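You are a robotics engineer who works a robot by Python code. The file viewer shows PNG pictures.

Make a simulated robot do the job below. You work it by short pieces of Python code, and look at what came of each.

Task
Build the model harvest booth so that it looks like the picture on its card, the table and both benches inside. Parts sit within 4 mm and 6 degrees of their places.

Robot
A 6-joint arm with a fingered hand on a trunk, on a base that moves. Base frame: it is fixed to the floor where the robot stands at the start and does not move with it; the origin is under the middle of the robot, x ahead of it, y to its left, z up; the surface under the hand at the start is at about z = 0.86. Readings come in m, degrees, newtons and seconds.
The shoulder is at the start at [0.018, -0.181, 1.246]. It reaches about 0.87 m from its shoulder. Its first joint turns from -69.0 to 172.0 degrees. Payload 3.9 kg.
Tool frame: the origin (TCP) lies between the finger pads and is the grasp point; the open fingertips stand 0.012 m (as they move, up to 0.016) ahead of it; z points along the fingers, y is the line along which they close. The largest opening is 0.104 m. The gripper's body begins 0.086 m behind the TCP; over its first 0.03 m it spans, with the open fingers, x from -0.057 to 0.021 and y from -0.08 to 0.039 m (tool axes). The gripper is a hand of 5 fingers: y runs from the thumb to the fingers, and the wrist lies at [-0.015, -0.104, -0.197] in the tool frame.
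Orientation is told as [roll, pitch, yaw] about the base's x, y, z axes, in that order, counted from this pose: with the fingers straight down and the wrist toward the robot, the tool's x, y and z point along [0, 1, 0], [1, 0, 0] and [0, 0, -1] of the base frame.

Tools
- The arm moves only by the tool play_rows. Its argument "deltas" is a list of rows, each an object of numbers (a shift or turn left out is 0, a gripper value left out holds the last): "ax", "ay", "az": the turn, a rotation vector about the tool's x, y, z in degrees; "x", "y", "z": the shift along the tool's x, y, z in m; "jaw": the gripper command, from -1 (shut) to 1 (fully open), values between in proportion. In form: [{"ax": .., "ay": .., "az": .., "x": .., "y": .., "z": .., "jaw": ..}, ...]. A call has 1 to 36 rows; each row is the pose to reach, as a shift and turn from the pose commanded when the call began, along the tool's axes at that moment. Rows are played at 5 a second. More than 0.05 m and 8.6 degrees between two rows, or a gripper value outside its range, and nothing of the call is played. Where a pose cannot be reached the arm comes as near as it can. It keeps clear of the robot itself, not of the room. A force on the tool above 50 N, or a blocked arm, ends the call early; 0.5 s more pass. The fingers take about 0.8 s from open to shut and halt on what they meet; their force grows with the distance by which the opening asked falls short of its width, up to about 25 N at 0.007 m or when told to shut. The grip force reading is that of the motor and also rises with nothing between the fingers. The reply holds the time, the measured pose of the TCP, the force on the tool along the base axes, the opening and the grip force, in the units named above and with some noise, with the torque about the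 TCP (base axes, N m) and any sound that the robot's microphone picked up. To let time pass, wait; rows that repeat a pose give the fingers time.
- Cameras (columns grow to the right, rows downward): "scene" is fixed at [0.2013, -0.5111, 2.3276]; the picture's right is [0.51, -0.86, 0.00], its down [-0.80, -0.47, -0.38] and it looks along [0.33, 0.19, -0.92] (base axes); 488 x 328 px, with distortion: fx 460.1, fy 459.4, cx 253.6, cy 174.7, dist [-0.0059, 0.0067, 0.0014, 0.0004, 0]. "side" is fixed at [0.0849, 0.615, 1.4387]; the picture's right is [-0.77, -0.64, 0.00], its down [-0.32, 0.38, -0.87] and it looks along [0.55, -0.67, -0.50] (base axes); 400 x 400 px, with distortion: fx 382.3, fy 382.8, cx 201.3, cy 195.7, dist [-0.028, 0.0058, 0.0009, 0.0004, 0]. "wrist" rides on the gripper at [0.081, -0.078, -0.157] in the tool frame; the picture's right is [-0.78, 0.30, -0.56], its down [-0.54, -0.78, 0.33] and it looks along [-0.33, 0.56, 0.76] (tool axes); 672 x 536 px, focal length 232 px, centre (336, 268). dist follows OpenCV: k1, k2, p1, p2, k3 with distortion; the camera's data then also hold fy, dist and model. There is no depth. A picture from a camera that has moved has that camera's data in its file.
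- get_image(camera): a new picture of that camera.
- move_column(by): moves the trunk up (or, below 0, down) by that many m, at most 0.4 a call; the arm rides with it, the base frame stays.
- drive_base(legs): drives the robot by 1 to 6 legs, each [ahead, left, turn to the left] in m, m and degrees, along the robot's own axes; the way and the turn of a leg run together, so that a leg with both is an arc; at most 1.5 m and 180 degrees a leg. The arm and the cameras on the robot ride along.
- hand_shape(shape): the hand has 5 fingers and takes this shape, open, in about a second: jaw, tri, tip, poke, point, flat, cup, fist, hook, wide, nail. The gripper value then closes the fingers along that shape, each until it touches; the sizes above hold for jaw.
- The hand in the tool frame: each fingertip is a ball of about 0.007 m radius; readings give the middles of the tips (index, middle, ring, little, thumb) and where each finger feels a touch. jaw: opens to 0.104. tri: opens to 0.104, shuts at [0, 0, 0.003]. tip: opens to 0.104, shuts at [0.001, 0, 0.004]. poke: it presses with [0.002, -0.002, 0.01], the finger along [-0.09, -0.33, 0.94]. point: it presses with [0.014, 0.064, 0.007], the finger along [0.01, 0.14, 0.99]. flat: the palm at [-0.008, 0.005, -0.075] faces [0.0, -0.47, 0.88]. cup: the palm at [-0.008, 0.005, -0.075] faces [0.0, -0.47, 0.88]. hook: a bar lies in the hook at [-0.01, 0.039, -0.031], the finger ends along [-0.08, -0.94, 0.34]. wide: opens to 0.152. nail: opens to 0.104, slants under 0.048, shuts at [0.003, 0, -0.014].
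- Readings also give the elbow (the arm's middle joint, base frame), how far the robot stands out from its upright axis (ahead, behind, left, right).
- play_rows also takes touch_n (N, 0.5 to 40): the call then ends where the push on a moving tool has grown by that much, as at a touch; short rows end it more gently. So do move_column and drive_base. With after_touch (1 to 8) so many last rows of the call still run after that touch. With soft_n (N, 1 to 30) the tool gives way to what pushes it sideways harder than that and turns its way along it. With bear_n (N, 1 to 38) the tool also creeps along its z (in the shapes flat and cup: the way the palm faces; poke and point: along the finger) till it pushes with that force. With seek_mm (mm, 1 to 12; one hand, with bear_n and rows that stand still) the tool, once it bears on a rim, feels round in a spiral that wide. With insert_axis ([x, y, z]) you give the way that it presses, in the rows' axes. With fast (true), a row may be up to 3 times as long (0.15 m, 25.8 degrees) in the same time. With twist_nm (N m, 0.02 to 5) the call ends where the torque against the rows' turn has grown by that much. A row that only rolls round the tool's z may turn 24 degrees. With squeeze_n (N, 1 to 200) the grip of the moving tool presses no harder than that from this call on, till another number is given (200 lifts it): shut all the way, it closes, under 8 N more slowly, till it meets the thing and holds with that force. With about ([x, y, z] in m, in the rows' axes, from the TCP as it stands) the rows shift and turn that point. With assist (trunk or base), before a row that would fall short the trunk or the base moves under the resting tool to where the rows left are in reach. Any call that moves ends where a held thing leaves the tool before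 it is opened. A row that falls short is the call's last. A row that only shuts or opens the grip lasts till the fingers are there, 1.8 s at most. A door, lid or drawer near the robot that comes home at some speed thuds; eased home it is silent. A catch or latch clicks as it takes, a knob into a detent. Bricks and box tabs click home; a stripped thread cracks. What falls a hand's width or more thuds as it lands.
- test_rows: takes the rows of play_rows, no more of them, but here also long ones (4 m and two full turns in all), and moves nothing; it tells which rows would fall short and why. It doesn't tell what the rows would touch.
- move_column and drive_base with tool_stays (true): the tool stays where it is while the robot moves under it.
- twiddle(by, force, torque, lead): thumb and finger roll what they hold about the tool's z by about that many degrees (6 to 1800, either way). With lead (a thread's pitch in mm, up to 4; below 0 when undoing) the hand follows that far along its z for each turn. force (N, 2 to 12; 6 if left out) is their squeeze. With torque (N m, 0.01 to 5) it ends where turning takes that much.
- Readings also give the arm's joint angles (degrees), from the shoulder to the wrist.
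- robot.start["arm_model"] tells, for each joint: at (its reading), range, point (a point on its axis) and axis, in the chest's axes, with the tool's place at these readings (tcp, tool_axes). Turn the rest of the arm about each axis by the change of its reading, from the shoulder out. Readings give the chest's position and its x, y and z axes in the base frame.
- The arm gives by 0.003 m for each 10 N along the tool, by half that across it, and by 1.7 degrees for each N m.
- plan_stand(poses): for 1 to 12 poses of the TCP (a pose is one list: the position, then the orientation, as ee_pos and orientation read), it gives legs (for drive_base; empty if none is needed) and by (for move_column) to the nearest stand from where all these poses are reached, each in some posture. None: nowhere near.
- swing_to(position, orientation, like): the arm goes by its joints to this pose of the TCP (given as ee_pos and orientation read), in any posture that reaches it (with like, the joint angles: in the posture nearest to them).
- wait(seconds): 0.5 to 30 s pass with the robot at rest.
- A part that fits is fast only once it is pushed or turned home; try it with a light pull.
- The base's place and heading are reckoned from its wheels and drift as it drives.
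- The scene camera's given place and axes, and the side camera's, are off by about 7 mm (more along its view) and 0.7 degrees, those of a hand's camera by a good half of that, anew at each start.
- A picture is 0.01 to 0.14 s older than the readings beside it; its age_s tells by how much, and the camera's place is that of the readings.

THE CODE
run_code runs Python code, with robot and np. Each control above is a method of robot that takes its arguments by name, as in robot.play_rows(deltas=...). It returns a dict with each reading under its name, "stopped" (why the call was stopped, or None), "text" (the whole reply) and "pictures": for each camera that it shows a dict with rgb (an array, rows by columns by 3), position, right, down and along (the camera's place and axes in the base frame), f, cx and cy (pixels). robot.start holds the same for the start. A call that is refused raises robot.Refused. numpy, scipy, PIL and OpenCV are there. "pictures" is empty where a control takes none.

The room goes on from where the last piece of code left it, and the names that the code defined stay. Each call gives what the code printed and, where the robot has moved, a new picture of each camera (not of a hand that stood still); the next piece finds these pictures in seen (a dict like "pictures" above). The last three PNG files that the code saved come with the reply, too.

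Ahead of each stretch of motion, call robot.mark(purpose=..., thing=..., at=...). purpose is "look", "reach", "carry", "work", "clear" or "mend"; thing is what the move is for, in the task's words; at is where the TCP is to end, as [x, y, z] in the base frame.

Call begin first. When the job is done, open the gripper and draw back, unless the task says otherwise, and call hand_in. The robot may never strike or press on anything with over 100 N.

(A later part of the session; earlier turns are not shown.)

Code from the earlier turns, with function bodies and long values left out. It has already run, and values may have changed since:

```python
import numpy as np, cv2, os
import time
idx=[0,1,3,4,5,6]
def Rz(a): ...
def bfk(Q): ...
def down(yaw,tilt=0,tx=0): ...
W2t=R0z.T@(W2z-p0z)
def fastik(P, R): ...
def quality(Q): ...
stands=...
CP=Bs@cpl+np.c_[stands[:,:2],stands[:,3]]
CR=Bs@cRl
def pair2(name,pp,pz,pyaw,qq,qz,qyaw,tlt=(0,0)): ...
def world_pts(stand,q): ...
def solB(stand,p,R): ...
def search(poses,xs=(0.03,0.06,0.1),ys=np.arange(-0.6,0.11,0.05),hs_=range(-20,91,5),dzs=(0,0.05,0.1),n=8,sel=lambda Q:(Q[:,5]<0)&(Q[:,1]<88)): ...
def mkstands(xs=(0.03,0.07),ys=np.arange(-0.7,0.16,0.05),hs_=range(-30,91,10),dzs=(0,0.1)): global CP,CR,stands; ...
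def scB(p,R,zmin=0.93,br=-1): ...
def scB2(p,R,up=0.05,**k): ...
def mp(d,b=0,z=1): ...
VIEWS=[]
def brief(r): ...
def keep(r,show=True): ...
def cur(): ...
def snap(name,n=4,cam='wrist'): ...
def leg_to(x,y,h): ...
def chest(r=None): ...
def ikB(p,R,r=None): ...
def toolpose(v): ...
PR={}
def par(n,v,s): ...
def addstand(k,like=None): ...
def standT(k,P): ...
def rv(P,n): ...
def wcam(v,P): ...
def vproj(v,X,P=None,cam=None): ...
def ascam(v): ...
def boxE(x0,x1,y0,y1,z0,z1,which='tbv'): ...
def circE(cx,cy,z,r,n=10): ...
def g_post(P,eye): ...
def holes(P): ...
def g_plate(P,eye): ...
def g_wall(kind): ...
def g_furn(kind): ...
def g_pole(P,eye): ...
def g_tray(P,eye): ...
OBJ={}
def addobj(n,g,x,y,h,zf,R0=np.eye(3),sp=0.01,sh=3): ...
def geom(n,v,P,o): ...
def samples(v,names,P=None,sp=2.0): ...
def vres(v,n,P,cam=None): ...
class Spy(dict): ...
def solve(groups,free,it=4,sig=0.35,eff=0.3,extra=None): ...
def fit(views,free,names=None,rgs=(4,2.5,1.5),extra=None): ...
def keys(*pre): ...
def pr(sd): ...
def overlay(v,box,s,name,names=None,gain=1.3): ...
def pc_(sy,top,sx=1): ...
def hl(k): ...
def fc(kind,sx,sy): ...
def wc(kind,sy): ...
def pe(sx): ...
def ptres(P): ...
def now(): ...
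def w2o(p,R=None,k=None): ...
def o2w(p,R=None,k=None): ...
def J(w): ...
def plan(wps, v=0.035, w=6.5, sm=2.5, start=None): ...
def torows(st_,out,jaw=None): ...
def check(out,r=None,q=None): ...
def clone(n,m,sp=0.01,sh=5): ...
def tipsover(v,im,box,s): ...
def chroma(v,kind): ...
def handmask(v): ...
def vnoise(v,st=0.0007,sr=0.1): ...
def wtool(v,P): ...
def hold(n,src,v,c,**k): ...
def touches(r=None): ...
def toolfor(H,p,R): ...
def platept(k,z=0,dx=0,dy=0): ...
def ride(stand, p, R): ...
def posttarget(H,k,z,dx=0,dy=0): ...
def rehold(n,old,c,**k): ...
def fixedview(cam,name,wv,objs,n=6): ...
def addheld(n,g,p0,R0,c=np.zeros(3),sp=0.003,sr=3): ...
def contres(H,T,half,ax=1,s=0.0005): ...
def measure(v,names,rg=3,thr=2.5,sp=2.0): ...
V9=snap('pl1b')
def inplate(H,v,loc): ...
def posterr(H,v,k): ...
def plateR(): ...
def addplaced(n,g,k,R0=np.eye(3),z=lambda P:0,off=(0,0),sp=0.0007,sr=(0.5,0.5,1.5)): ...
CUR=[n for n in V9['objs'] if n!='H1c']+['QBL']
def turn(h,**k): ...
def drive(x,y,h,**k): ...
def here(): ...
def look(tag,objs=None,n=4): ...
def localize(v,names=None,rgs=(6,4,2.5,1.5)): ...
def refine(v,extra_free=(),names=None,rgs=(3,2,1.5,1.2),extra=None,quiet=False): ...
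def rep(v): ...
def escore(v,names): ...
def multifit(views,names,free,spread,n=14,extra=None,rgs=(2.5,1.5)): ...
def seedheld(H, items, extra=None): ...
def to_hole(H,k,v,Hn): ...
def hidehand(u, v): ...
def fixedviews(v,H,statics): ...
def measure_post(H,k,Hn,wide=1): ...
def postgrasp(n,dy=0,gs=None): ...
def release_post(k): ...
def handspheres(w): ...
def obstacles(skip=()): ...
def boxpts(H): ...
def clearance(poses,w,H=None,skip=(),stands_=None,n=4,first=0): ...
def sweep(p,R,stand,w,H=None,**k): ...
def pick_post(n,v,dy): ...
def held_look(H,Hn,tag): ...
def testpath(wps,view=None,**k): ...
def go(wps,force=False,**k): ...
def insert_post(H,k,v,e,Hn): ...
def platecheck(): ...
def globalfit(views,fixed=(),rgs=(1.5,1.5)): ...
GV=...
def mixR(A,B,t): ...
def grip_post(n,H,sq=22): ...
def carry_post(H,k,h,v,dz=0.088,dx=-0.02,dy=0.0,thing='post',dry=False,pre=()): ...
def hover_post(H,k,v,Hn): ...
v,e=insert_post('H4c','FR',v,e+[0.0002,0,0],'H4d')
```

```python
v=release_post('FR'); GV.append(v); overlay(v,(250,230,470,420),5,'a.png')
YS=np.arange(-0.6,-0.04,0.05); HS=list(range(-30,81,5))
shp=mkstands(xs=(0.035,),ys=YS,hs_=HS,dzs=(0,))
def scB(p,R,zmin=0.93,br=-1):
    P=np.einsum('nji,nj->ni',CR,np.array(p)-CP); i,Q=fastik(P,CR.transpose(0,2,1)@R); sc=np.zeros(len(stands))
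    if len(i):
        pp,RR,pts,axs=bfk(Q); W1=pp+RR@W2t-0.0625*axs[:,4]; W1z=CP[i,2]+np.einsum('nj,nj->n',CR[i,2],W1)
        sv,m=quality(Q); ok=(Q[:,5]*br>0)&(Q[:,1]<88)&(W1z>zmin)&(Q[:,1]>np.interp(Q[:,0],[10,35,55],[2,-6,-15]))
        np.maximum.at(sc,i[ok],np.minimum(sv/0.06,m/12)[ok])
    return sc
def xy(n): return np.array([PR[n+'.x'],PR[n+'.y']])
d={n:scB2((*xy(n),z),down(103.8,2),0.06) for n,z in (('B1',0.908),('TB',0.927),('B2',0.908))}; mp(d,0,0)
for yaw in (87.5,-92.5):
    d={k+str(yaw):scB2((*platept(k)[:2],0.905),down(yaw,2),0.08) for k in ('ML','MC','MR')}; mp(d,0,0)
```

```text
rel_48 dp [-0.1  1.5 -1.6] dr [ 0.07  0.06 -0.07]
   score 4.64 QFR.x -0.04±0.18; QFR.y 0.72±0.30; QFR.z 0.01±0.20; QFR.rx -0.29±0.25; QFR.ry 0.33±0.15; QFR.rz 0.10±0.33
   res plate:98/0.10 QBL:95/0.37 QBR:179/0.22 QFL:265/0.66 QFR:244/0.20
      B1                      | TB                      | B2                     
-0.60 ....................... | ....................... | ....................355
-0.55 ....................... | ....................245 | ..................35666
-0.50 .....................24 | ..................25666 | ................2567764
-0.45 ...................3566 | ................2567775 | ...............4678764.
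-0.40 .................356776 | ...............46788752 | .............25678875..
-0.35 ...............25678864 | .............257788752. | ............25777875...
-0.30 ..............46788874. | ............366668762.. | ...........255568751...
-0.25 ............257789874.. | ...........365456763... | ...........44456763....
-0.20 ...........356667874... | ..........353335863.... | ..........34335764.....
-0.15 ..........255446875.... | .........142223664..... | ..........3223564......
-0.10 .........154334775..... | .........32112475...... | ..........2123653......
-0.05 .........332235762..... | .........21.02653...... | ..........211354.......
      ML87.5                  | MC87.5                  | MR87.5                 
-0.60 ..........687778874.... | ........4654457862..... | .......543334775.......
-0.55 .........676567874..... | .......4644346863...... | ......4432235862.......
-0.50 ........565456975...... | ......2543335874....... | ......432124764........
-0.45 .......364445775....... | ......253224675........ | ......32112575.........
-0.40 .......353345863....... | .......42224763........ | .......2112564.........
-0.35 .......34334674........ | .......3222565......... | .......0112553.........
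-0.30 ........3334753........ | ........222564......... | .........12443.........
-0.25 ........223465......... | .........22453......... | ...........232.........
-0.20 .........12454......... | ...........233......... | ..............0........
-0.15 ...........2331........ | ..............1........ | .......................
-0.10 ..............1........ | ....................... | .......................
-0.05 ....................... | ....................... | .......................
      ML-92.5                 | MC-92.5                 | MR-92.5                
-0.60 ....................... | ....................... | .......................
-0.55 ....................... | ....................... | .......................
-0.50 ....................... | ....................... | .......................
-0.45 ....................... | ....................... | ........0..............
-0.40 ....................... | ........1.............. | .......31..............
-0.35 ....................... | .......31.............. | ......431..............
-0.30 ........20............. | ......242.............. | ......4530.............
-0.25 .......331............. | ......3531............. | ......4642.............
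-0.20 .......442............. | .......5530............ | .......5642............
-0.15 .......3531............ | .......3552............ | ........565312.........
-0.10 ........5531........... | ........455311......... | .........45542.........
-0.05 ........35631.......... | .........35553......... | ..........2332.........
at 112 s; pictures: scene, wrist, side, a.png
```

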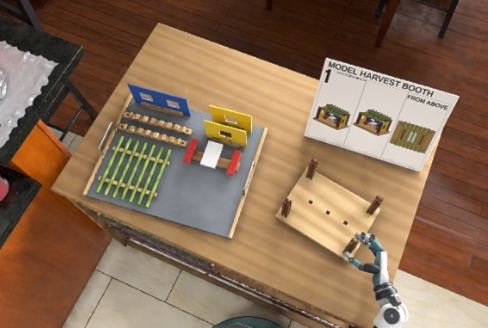

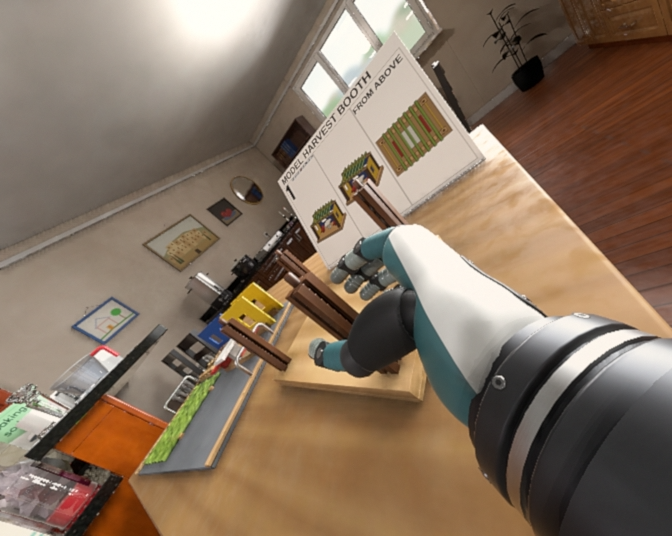

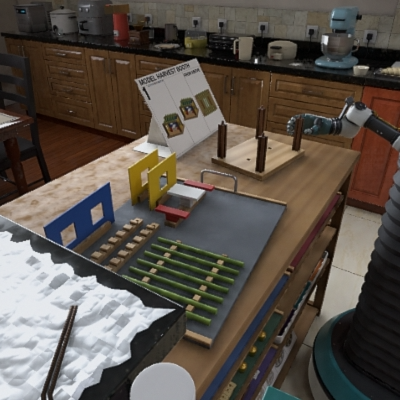

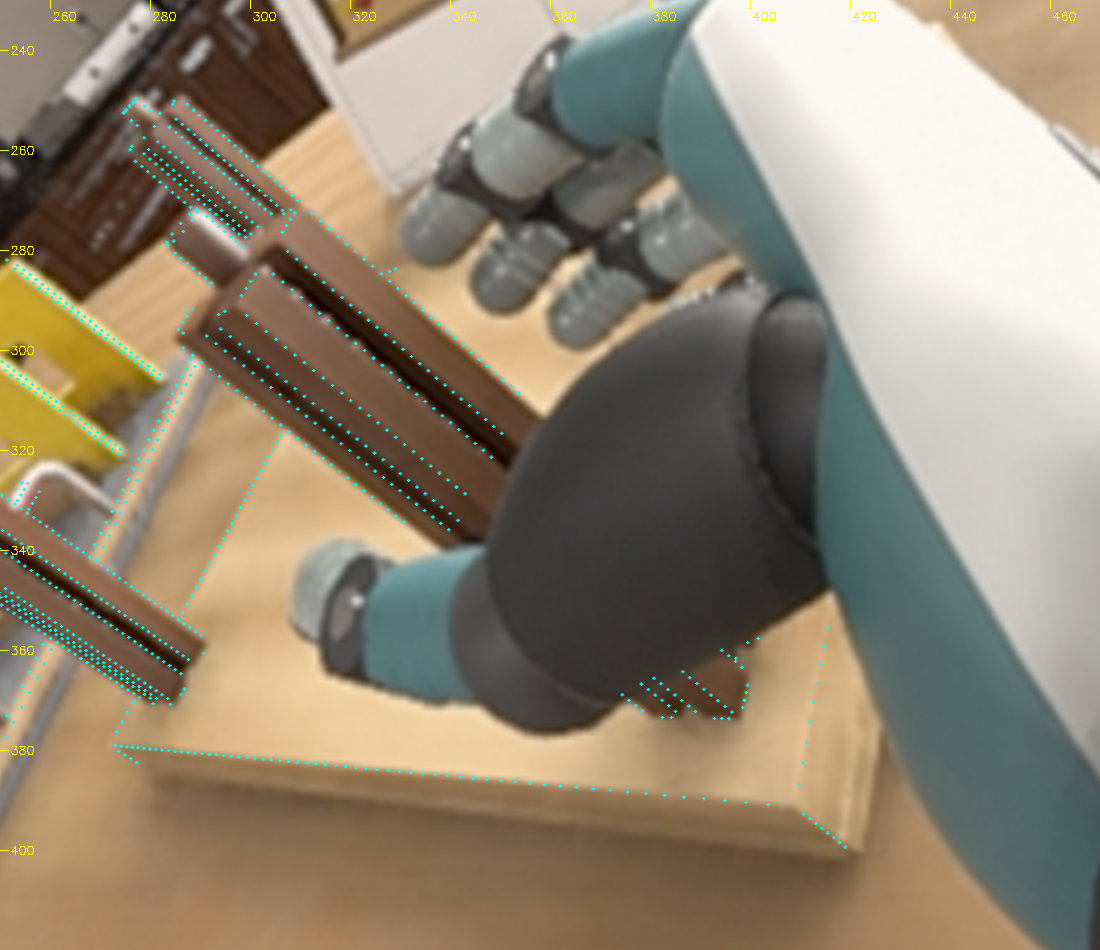

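```python
def g_furn2(kind):
    def g(P,eye):
        a,b,t=P[kind+'.L']/2,P[kind+'.W']/2,P[kind+'.t']; c,d,H=P[kind+'.pl']/2,P[kind+'.pw']/2,P[kind+'.H']; w=0.0057
        return boxE(-a,a,-b,b,-t,0,'tb')+boxE(-c,c,-d,d,-H,-t,'bv'),[(-a,a,-b,b,-t,0),(-c,c,-d,d,-H,-t),(-w,w,-w,w,-H-0.011,-H)]
    return g
par('tab.pl',0.032,0.005);par('tab.pw',0.02,0.004);par('ben.pl',0.032,0.005);par('ben.pw',0.018,0.004)
PR['tab.H']=0.044;PR['ben.H']=0.026
OBJ['TB']['g']=g_furn2('tab');OBJ['B1']['g']=OBJ['B2']['g']=g_furn2('ben')
byname={u['name']:u for u in VIEWS}; print(list(byname))
overlay(byname['at1c'],(370,350,480,536),6,'a.png',names=['TB','B2']); overlay(V9,(130,380,280,500),8,'b.png',names=['TB','B2','B1']); overlay(byname['pl3_19'],(240,305,345,385),11,'c.png',names=['TB','B2','B1'])
```

```text
['start', 'afterdrive', 'pre1', 'at1', 'D1', 'at1b', 'S1', 'at1c', 'grip1', 'carry1', 'pl1', 'D8', 'S8', 'pl1b', 'D9', 'pl1c', 'pl1d', 'pl1e', 'pl1f', 'pl1g', 'rel1_1', 'ret1_2', 'pre2_3', 'hov_4', 'at2_5', 'grip_6', 'pl2_7', 'D2b', 'S2b', 'ov_8', 'D2d', 'S2d', 'ov_9', 'side10', 'scene11', 'ov_12', 'side13', 'scene14', 'rel_15', 'pre3_16', 'hov_17', 'grip_18', 'pl3_19', 'pl3_20', 'ov_21', 'side22', 'scene23', 'ov_24', 'side25', 'scene26', 'ov_27', 'side28', 'scene29', 'ov_30', 'side31', 'scene32', 'rel_33', 'side34', 'scene35', 'ret_36', 'pre4_37', 'hov_38', 'grip_39', 'car_40', 'pl4_41', 'ov_42', 'side43', 'scene44', 'ov_45', 'side46', 'scene47', 'rel_48']
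at 112 s; pictures: a.png, b.png, c.png
```

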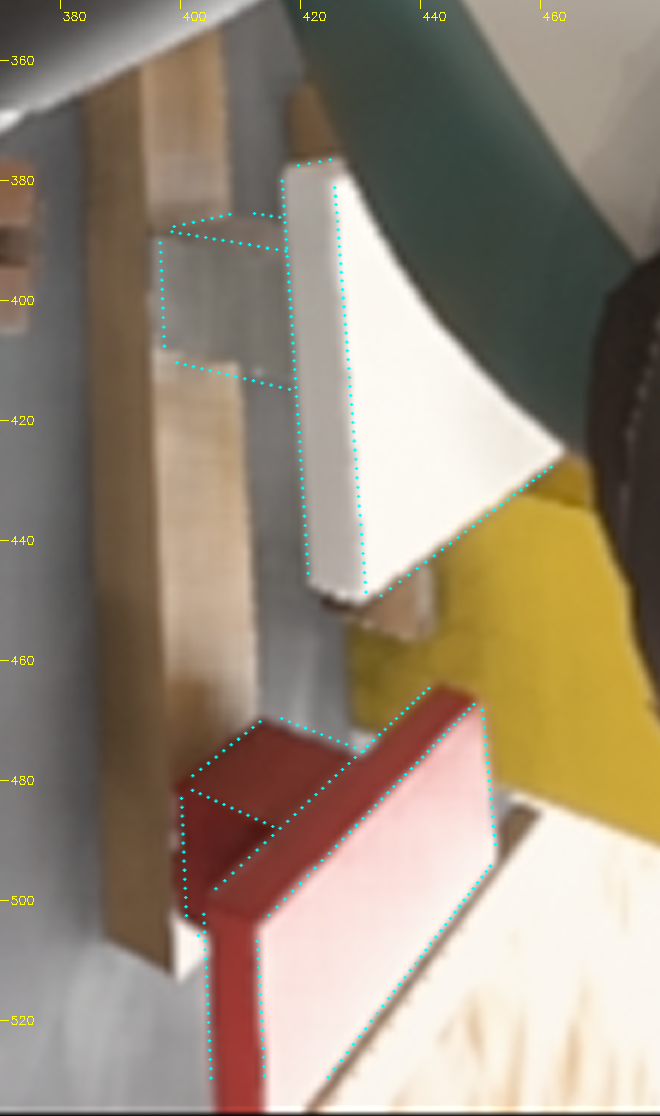

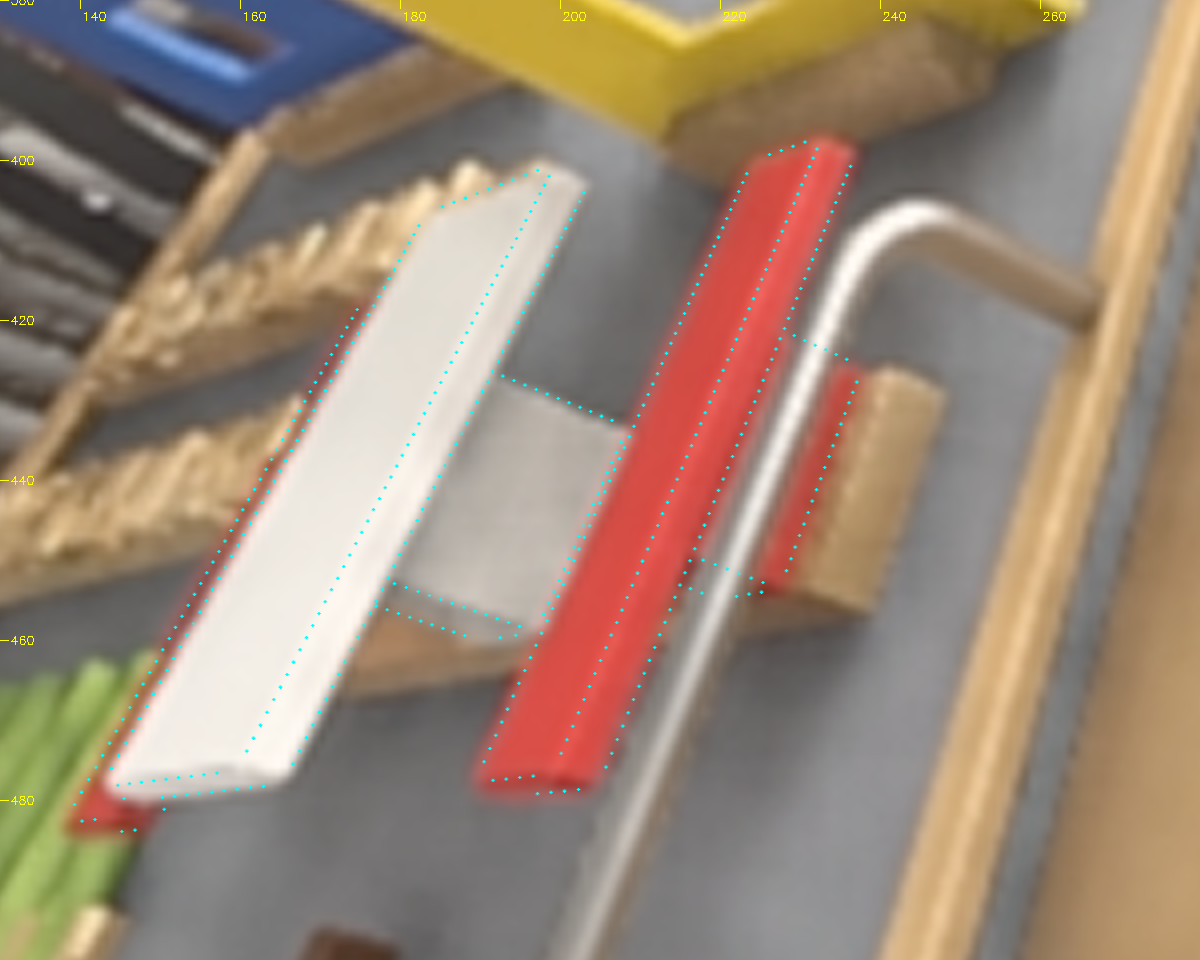

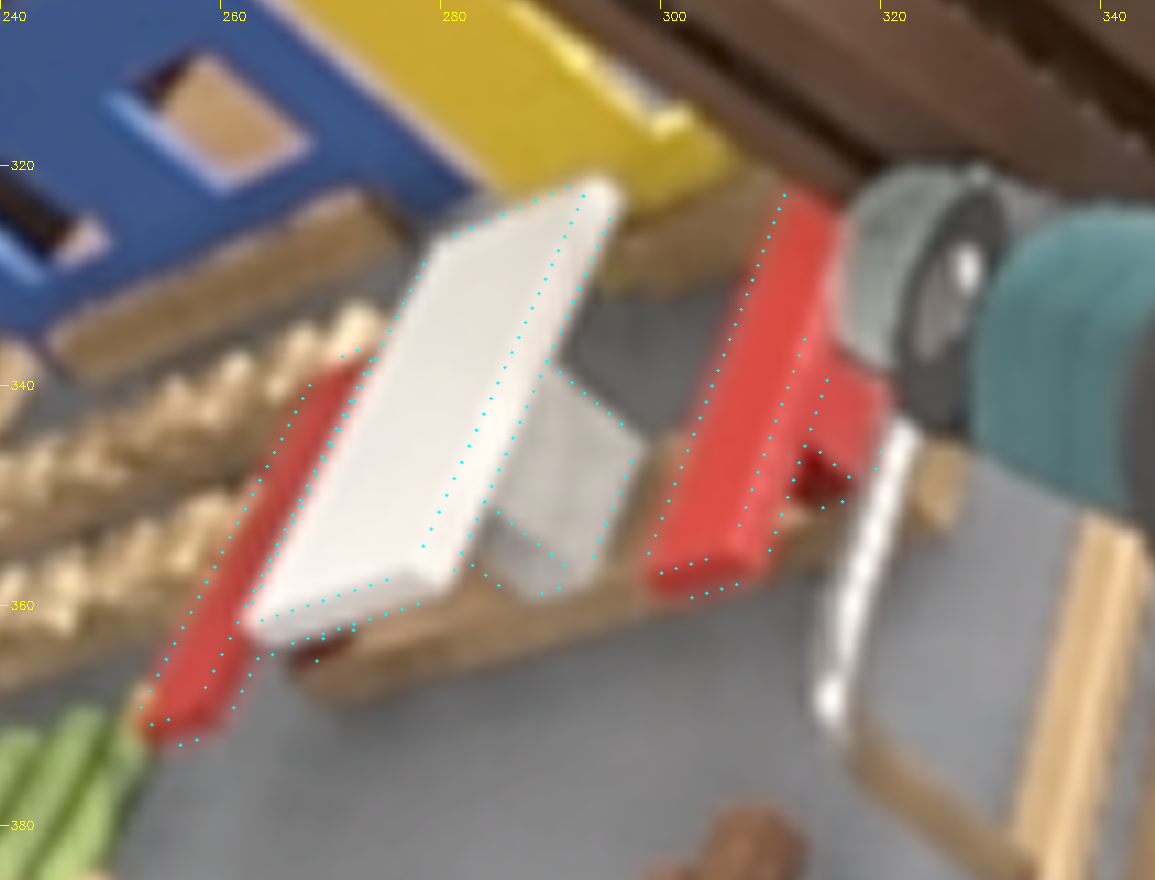

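```python
PR['tab.H']=PR['tab.H']+0.001; PR['ben.H']+=0.001
t=time.time(); sd=globalfit(GV,rgs=(2,1.5)); print(time.time()-t)
pr({k:sd[k] for k in keys('wrist','z','QBL','QBR','QFL','QFR','tab','ben','B1','B2','TB','plate')})
FT=2
def furngrasp(n,dx=0.0):
    p,R=OBJ[n]['pose'](PR); g=p+R@[dx,0,0]; g[2]+=-0.0038+0.0032
    return w2o(g,down(PR[n+'.h']+90,FT))
BX,BY=0.092,-0.44
for n,hs__ in (('B1',(68,72,76)),('B2',(52,57,62)),('TB',(58,63,68))):
    g,gR=furngrasp(n)
    for h in hs__: print(n,h,[ (s_[0].round(0)[idx].tolist(),round(float(s_[1]),3)) if s_ else None for s_ in (solB((BX,BY,h),g,gR),solB((BX,BY,h),g+[0,0,0.1],gR))])
for k,hs__ in (('ML',(32,37,42)),('MR',(22,27,32)),('MC',(27,32,37))):
    g,gR=w2o(platept(k,0.028),down(87.5,FT))
    for h in hs__: print(k,h,[ (s_[0].round(0)[idx].tolist(),round(float(s_[1]),3)) if s_ else None for s_ in (solB((BX,BY,h),g,gR),solB((BX,BY,h),g+[0,0,0.165],gR))])
```

```text
49.45888638496399
wrist.x 1.70±0.32; wrist.rx -0.03±0.03; wrist.y -3.19±0.36; wrist.ry 0.11±0.02; wrist.z -4.38±0.38; wrist.rz -0.06±0.03; wrist.f -0.70±0.47; plate.hx 160.17±0.12; plate.hy 230.18±0.15; plate.m 66.17±0.06; plate.Lx 210.53±0.14; plate.Ly 280.36±0.18; plate.t 16.00±3.00; plate.hw 11.86±0.03; tab.L 89.82±0.15; tab.W 51.79±0.10; tab.t 7.83±0.05; tab.H 46.01±0.11; ben.L 88.92±0.15; ben.W 22.83±0.07; ben.t 7.61±0.06; ben.H 27.48±0.09; z.tray 868.43±0.25; z.plate 879.37±0.26; z.tab 927.47±0.25; z.ben 908.98±0.25; z.pole 874.96±0.28; plate.x 718.90±1.11; plate.y -484.65±1.06; plate.h -2.52±0.10; TB.x 687.28±1.01; TB.y -56.18±1.04; TB.h 13.81±0.12; B1.x 669.29±1.05; B1.y 19.57±1.03; B1.h 14.00±0.14; B2.x 706.02±1.00; B2.y -131.86±1.04; B2.h 13.84±0.13; QBL.x -0.30±0.12; QBL.y 0.48±0.19; QBL.z -0.29±0.12; QBL.rx -0.89±0.12; QBL.ry 0.59±0.07; QBL.rz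 -0.47±0.19; QBR.x 0.79±0.21; QBR.y 1.38±0.11; QBR.z -0.23±0.18; QBR.rx -0.01±0.05; QBR.ry 0.30±0.12; QBR.rz -0.55±0.18; QFL.x -0.58±0.14; QFL.y -1.82±0.24; QFL.z 1.13±0.16; QFL.rx 0.18±0.16; QFL.ry 0.20±0.09; QFL.rz -0.82±0.28; QFR.x -0.11±0.20; QFR.y 0.72±0.32; QFR.z 0.09±0.25; QFR.rx -0.22±0.26; QFR.ry 0.25±0.16; QFR.rz 0.13±0.33; tab.pl 31.68±0.11; tab.pw 18.43±0.14; ben.pl 31.62±0.16; ben.pw 17.09±0.17
B1 68 [([54.0, 23.0, 50.0, 43.0, -81.0, -48.0], 0.048), ([60.0, 24.0, 59.0, 43.0, -93.0, -41.0], 0.058)]
B1 72 [([49.0, 29.0, 57.0, 48.0, -82.0, -44.0], 0.056), ([55.0, 31.0, 65.0, 48.0, -93.0, -37.0], 0.062)]
B1 76 [([43.0, 35.0, 63.0, 53.0, -81.0, -41.0], 0.059), ([50.0, 38.0, 70.0, 54.0, -92.0, -33.0], 0.062)]
B2 52 [([50.0, 19.0, 60.0, 46.0, -91.0, -54.0], 0.063), ([56.0, 20.0, 68.0, 47.0, -102.0, -46.0], 0.07)]
B2 57 [([44.0, 26.0, 68.0, 52.0, -91.0, -50.0], 0.069), ([51.0, 28.0, 75.0, 53.0, -101.0, -42.0], 0.072)]
B2 62 [([37.0, 35.0, 74.0, 59.0, -88.0, -45.0], 0.07), ([45.0, 38.0, 80.0, 61.0, -98.0, -37.0], 0.069)]
TB 58 [([54.0, 18.0, 57.0, 43.0, -89.0, -50.0], 0.059), ([61.0, 19.0, 63.0, 43.0, -99.0, -43.0], 0.065)]
TB 63 [([48.0, 26.0, 65.0, 48.0, -89.0, -45.0], 0.066), ([55.0, 27.0, 70.0, 49.0, -100.0, -39.0], 0.069)]
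TB 68 [([41.0, 34.0, 71.0, 55.0, -87.0, -41.0], 0.068), ([49.0, 36.0, 76.0, 56.0, -98.0, -34.0], 0.068)]
ML 32 [([35.0, 28.0, 83.0, 58.0, -96.0, -48.0], 0.082), ([50.0, 31.0, 90.0, 65.0, -112.0, -34.0], 0.076)]
ML 37 [([28.0, 38.0, 88.0, 66.0, -91.0, -44.0], 0.075), ([44.0, 43.0, 95.0, 74.0, -107.0, -30.0], 0.067)]
ML 42 [([19.0, 49.0, 92.0, 76.0, -82.0, -40.0], 0.064), ([35.0, 57.0, 98.0, 84.0, -97.0, -27.0], 0.052)]
MR 22 [([39.0, 30.0, 76.0, 62.0, -101.0, -60.0], 0.073), None]
MR 27 [([31.0, 39.0, 82.0, 71.0, -96.0, -56.0], 0.069), ([47.0, 44.0, 88.0, 79.0, -111.0, -41.0], 0.066)]
MR 32 [([22.0, 50.0, 86.0, 81.0, -88.0, -53.0], 0.061), ([38.0, 58.0, 92.0, 89.0, -102.0, -39.0], 0.053)]
MC 27 [([36.0, 29.0, 81.0, 61.0, -98.0, -54.0], 0.078), ([51.0, 33.0, 88.0, 68.0, -114.0, -39.0], 0.074)]
MC 32 [([29.0, 39.0, 86.0, 69.0, -93.0, -49.0], 0.073), ([45.0, 44.0, 93.0, 77.0, -108.0, -35.0], 0.066)]
MC 37 [([20.0, 51.0, 90.0, 79.0, -84.0, -46.0], 0.062), ([36.0, 58.0, 96.0, 88.0, -98.0, -32.0], 0.051)]
at 112 s; pictures: none, as the robot has not moved
```

```python
BX,BY=0.088,-0.445
g,gR=furngrasp('B1'); stand=(BX,BY,74)
p0,R0=now(); back=-R0[:,2]
cp_,cR_=ride(stand,g+[-0.02,-0.02,0.145],gR); print(cp_)
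wps=[(p0+0.035*back,R0,0.02),(p0+0.06*back+[0,0,0.035],R0),(cp_,cR_)]
st_,out=plan(wps,w=7.5); testpath(wps,w=7.5); clearance(out,0.05,first=2); sweep(cp_,cR_,stand,0.04)
```

```text
[ 0.645  -0.9897  1.0534]
rows 17 err 0.0000 sv 0.063 margin 16 maxdq 7 elbowz 0.933 W1z 1.003 qend [ 52.  36.  77.  53. -99. -29.]
   test: every row is in reach
   clear: hand-QFR 24mm@2, hand-plate 57mm@2, hand-tabletop 59mm@2, hand-QBR 109mm@2
   base gap 0.020   clear: hand-QBR 32mm@10, hand-QBL 33mm@15, hand-YN 58mm@20, arm-QFR 66mm@14
at 112 s; pictures: scene, wrist, side
```

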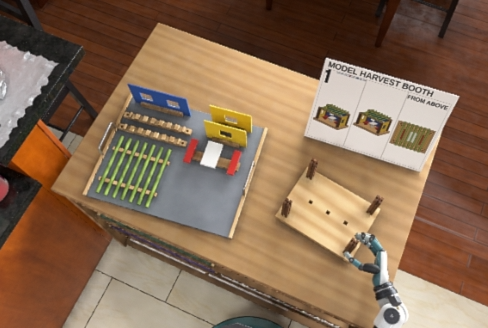

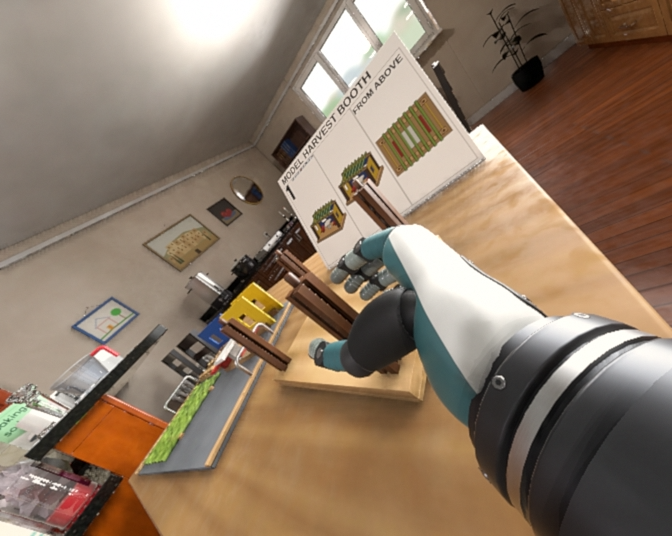

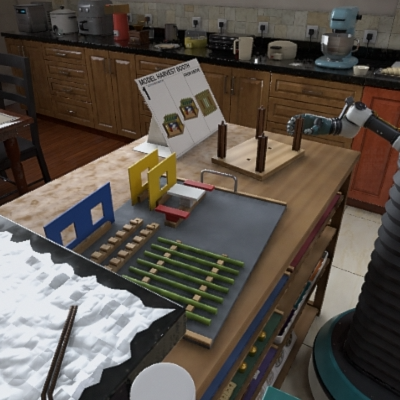

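```python
stand=(BX,BY,70)
def about(stand,p,R,deg):
    B=Rz(deg); c=np.array([stand[0],stand[1],0]); return B@(p-c)+c,B@R
pa,Ra=about(stand,g+[-0.03,-0.03,0.145],gR,9)
cp_,cR_=ride(stand,pa,gR); print(cp_,pa)
wps=[(p0+0.035*back,R0,0.02),(p0+0.06*back+[0,0,0.035],R0),(cp_,cR_)]
st_,out=plan(wps,w=7.5); ok=testpath(wps,w=7.5); a=clearance(out,0.05,first=2); b=sweep(cp_,cR_,stand,0.04)
assert ok and min(a,b)>0.02
r=go(wps,w=7.5,jaw=[(0,J(0.05)),(2.1,J(0.05)),(2.4,J(0.038))]); va=look('ret'); refine(va,names=['plate','QBL','QFL','QBR','QFR']); GV.append(va)
robot.mark(purpose='reach',thing='left bench',at=g.tolist())
r=drive(*stand); v=look('preB1'); localize(v,[m for m in CUR if m[0] in 'PTLYB' or m in('tray',)],rgs=(8,5,3,2,1.5)); GV.append(v)
overlay(v,(100,130,500,536),2.8,'a.png')
```

```text
[ 0.722  -0.8508  1.0534] [0.5717 0.0609 1.0534]
rows 18 err 0.0001 sv 0.063 margin 16 maxdq 7 elbowz 0.933 W1z 1.003 qend [ 60.  15.  71.  34. -99. -28.]
   test: every row is in reach
   clear: hand-QFR 22mm@2, hand-plate 53mm@2, hand-tabletop 57mm@2, arm-tabletop 107mm@2
   base gap 0.021   clear: hand-QBL 32mm@11, hand-QBR 34mm@7, hand-YN 61mm@17, arm-QFR 96mm@11
rows 18 err 0.0001 sv 0.063 margin 16 maxdq 7 elbowz 0.933 W1z 1.003 qend [ 60.  15.  71.  34. -99. -28.]
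  t 116.6 stop:  F [0.0, -0.1, 0.5] w 0.0392 gf 0.0 miss [-1.  -0.7 -1.7] [ 0.02  0.2  -0.47] []
ret_49 dp [1.2 0.6 1.2] dr [-0.15  0.15  0.35]
   res plate:219/0.14 QBL:214/0.28 QFL:29/0.08 QBR:232/0.23 QFR:242/0.23
stopped: None | clock=120.5 ee_pos=[0.5846, 0.0449, 1.0511] orient=[2.1, 0.1, 101.3] ft_for=[0.4, 0.0, 0.1] torque=[-0.01, 0.02, -0.03] grippe=0.0392 grasp_=0.1 joint=[58.6, 14.1, 0.0, 73.6, 33.8, -100.3, -27.2] robot=[0.0934, -0.444, 68.0]
st10.x -4.10±1.20; st10.y 11.25±1.02; st10.h 1.40±0.11; v_preB1_50.z 1.10±0.14
   res YN:107/0.86 YF:108/0.45 BW:51/0.32 TB:202/0.21 B1:111/0.72 tray:117/0.16
at 120 s; pictures: scene, wrist, side, a.png
```

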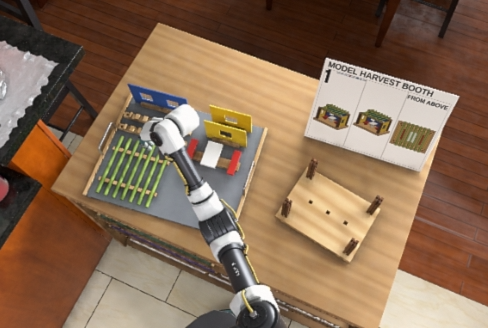

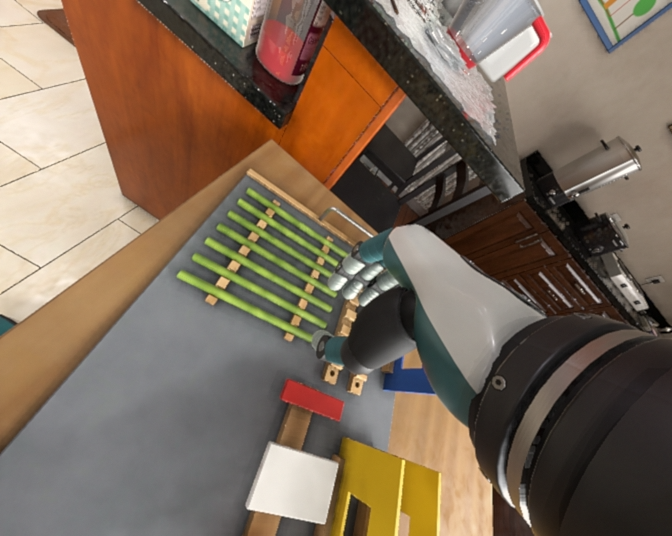

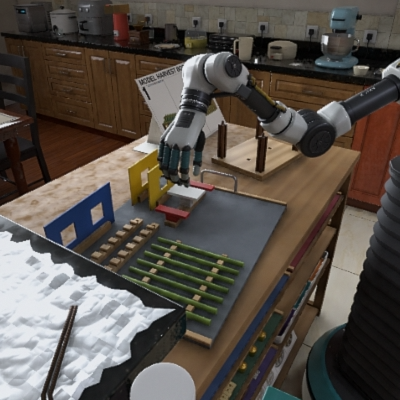

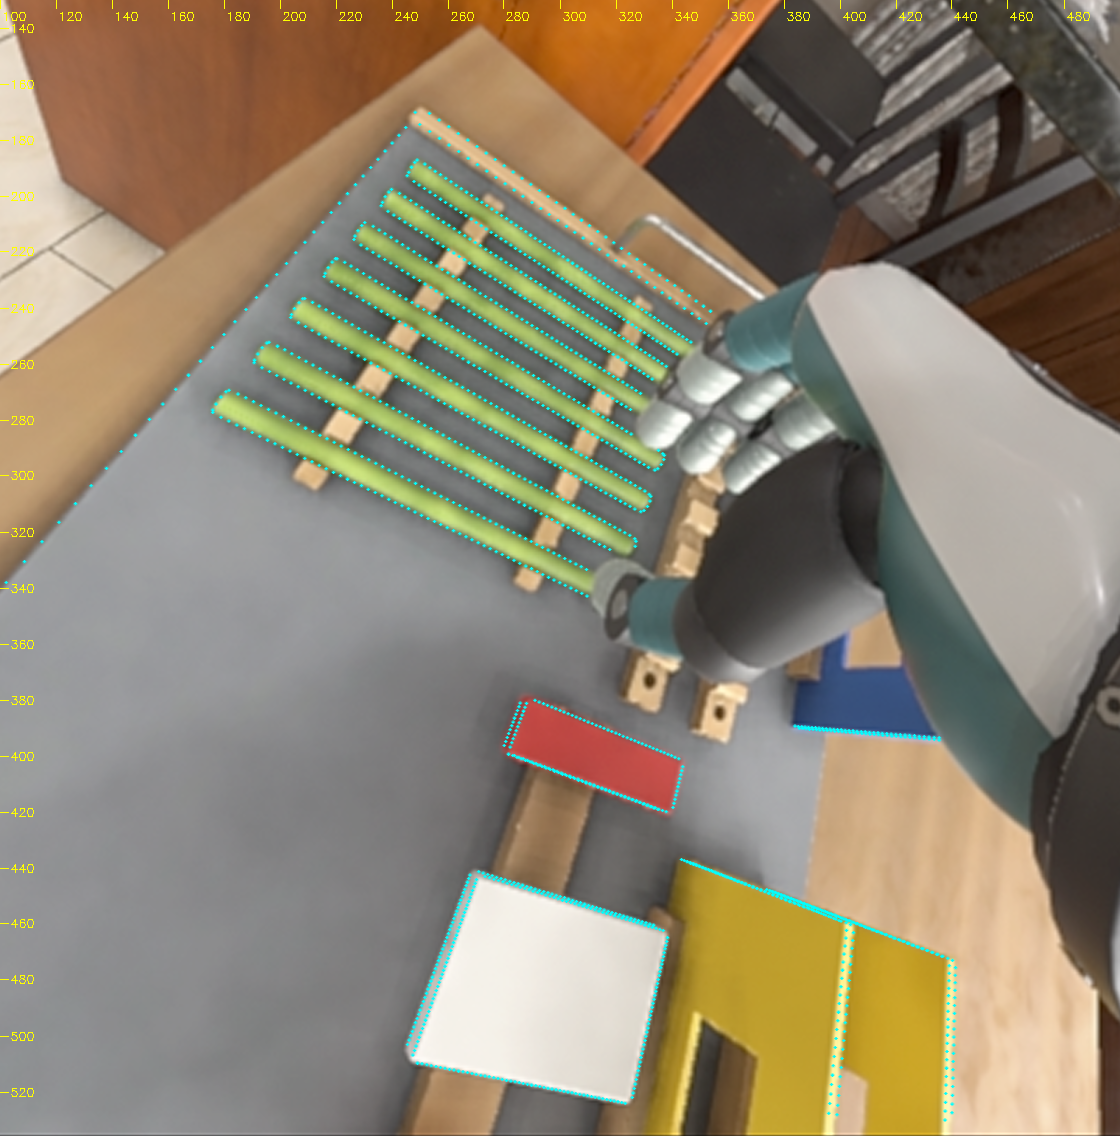

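```python
import inspect,time
from PIL import Image
for c in ['scene','side','wrist']:
    r=robot.get_image(camera=c)
    im=r['pictures'][c]['rgb']
    Image.fromarray(np.asarray(im).astype(np.uint8)).resize((im.shape[1]*2,im.shape[0]*2),Image.LANCZOS).save('%s.png'%c)
print(r['text'][:1500])
```

```text
taken
at 120 s; pictures: scene.png, side.png, wrist.png
```

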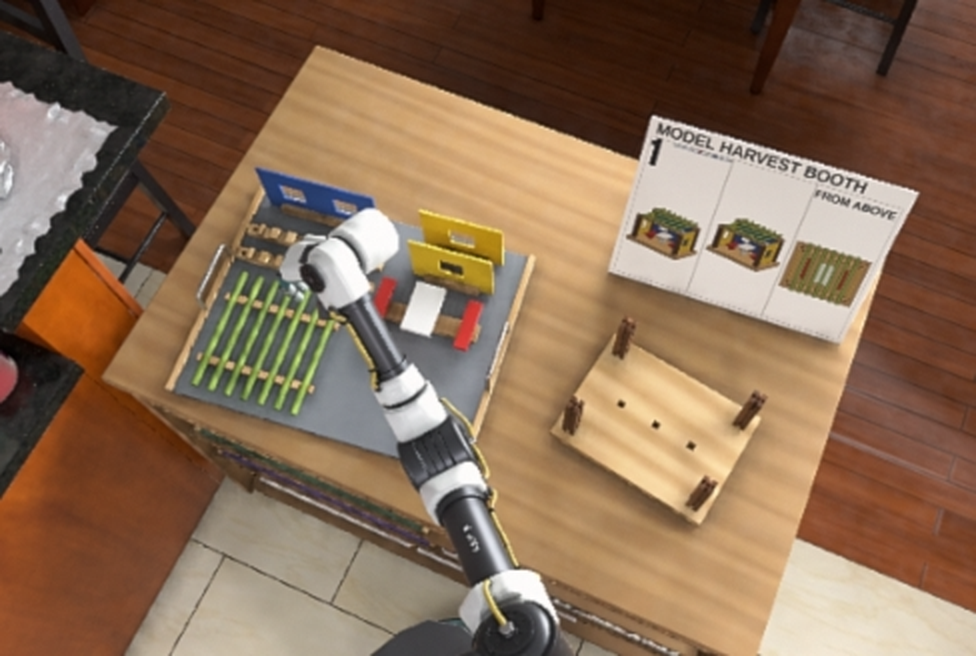

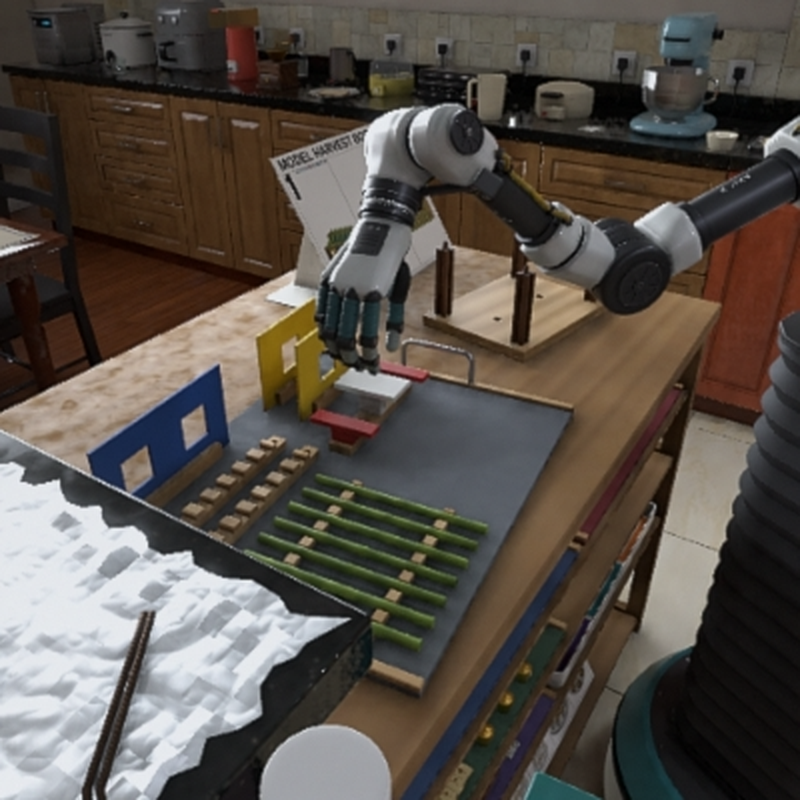

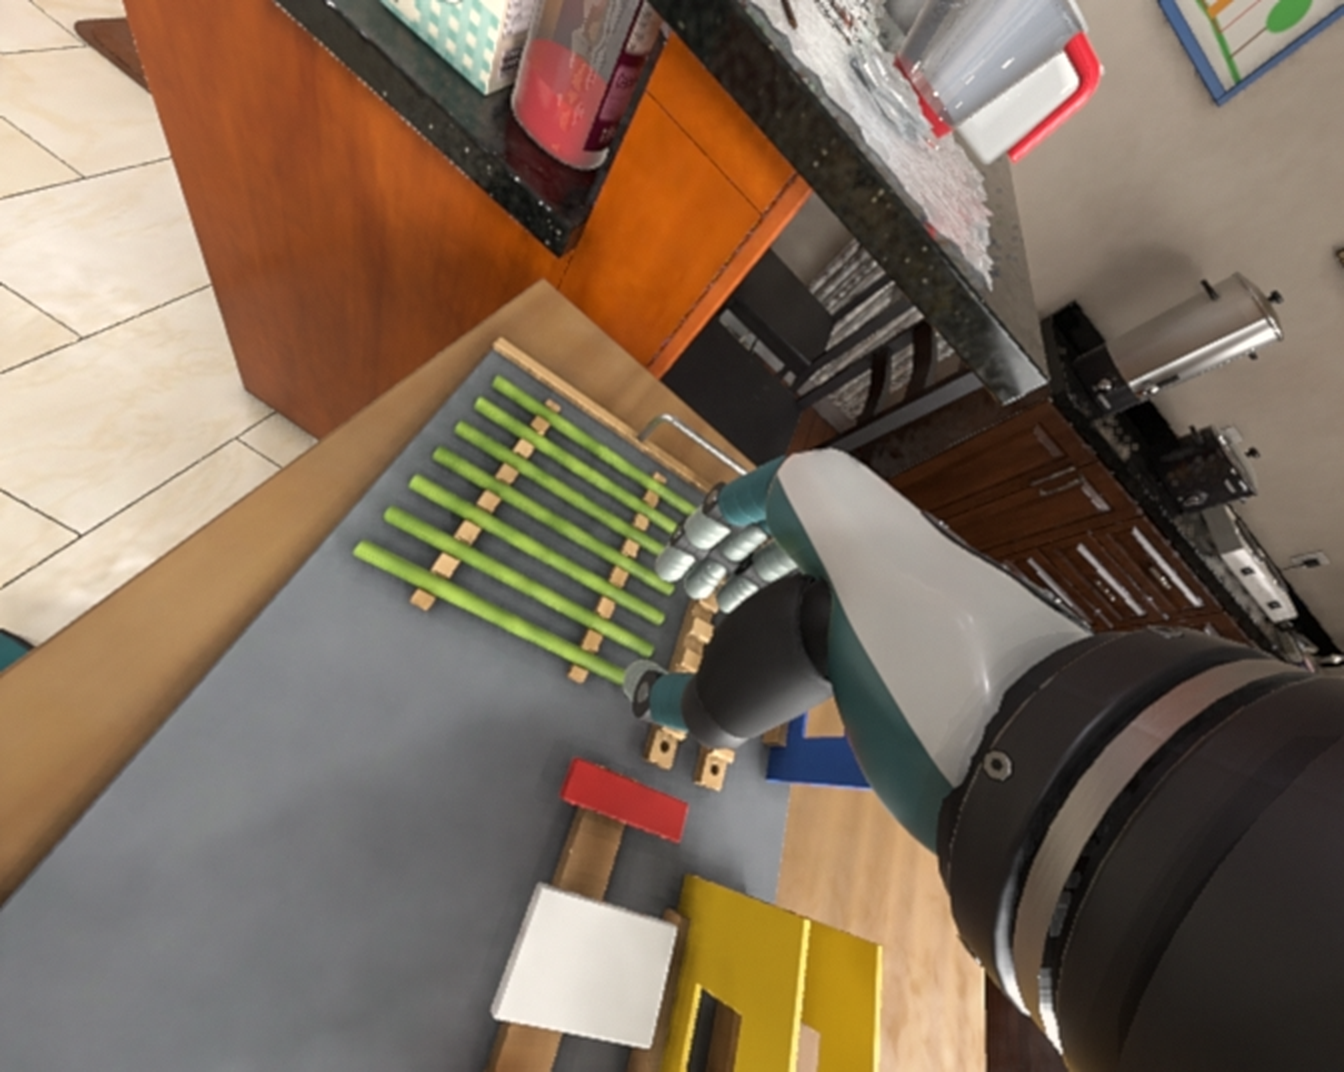

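```python
v=look('preB1'); localize(v,[n for n in CUR if n[0] in 'LYT' or n in('tray','B1','B2','BW')])
refine(v,extra_free=['B1.x','B1.y','B1.h'],names=[n for n in CUR if n[0] in 'LYT' or n in('tray','B1','B2','BW')])
overlay(v,(220,330,450,536),5,'a.png')
g,gR=furngrasp('B1'); print(g, now()[0])
wps=[(g+[-0.004,0,0.06],gR),(g+[0,0,0.029],gR,0.02)]
testpath(wps+[(g,gR)],view=v)
st_,out=plan(wps+[(g,gR)]); clearance(out,0.039,skip=('B1',),n=6)
```

```text
st10.x -4.12±1.20; st10.y 11.26±1.02; st10.h 1.40±0.11; v_preB1_51.z 1.10±0.14
   res YN:107/0.85 YF:108/0.44 BW:51/0.33 TB:202/0.22 B1:111/0.72 tray:117/0.16
preB1_51 dp [-0.4  0.1  1.2] dr [-0.03 -0.12  0.02]
B1.x 668.52±0.20; B1.y 20.13±0.15; B1.h 13.30±0.29
   res YN:83/0.79 YF:108/0.52 BW:52/0.34 TB:202/0.24 B1:109/0.30 tray:112/0.09
[0.6802 0.0082 0.9084] [0.5873 0.0458 1.0509]
rows 9 err 0.0001 sv 0.044 margin 16 maxdq 5 elbowz 1.092 W1z 1.134 qend [ 56.  23.  47.  43. -80. -48.]
   test: every row is in reach
   clear: hand-TB 10mm@8, hand-tray 28mm@8, hand-YN 29mm@8, hand-tabletop 33mm@8, hand-L0 45mm@8, hand-L1 72mm@8
at 120 s; pictures: scene, wrist, side, a.png
```

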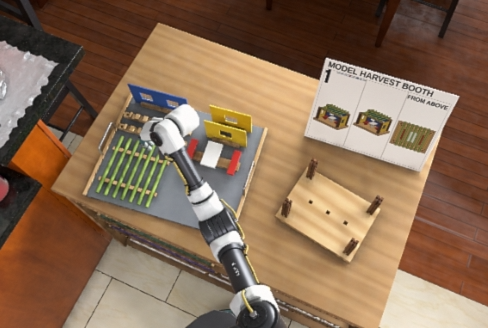

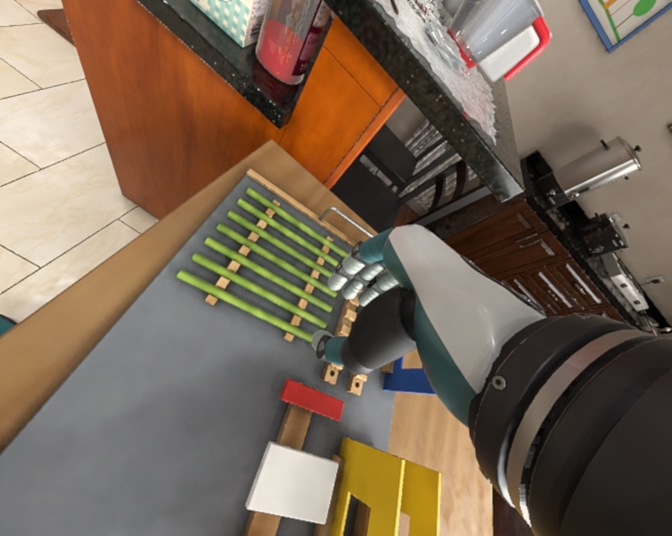

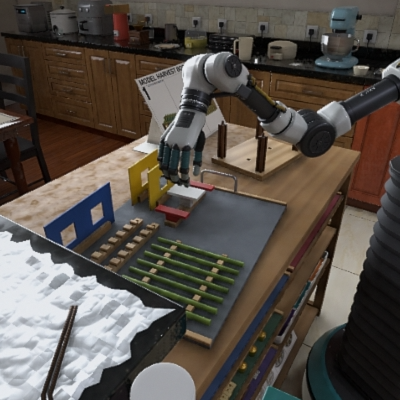

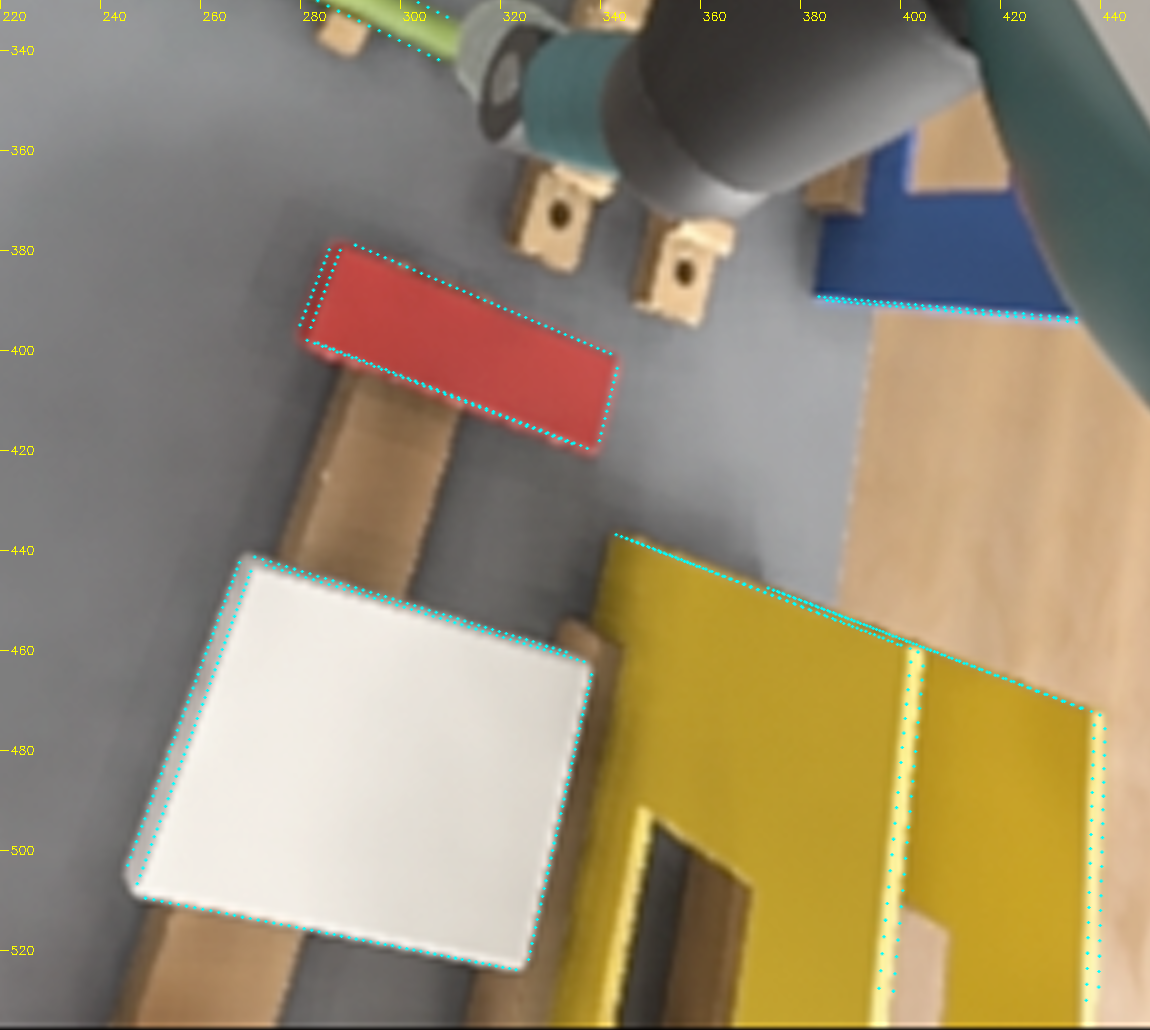

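```python
robot.mark(purpose='reach',thing='left bench',at=g.tolist())
r=go(wps,view=v)
TR=lambda: [n for n in CUR if n[0] in 'LYT' or n in('tray','B1','B2','BW')]
v=look('hov'); refine(v,names=[n for n in TR() if n!='B1'],rgs=(4,3,2,1.5)); 
refine(v,extra_free=['B1.x','B1.y','B1.h'],names=TR())
overlay(v,(220,230,450,450),5,'a.png'); print(np.array(r['fingertips']))
```

```text
rows 8 err 0.0000 sv 0.049 margin 16 maxdq 5 elbowz 1.092 W1z 1.162 qend [ 57.  24.  51.  43. -84. -46.]
  t 122.3 stop:  F [0.0, -0.1, -0.2] w 0.0392 gf 0.1 miss [-1.8 -0.7 -0.4] [-0.28  0.3  -0.03] []
hov_52 dp [ 1.4  2.8 -0.3] dr [-0.1  -0.06  0.06]
   res YN:83/0.82 YF:3/1.91 BW:120/0.71 TB:250/0.15 B2:62/0.21 tray:142/0.11
hov_52 dp [ 1.5  2.8 -0.4] dr [-0.11 -0.01  0.05]
B1.x 668.03±0.26; B1.y 19.34±0.12; B1.h 13.99±0.20
   res YN:62/0.59 YF:1/1.35 BW:120/0.64 TB:206/0.10 B1:108/0.27 B2:60/0.20 tray:140/0.11
[[ 0.0057  0.0265  0.0044]
 [-0.0114  0.0256  0.0043]
 [-0.0272  0.0271  0.0004]
 [-0.0436  0.0289 -0.0114]
 [-0.0009 -0.0263  0.0018]]
at 122 s; pictures: scene, wrist, side, a.png
```

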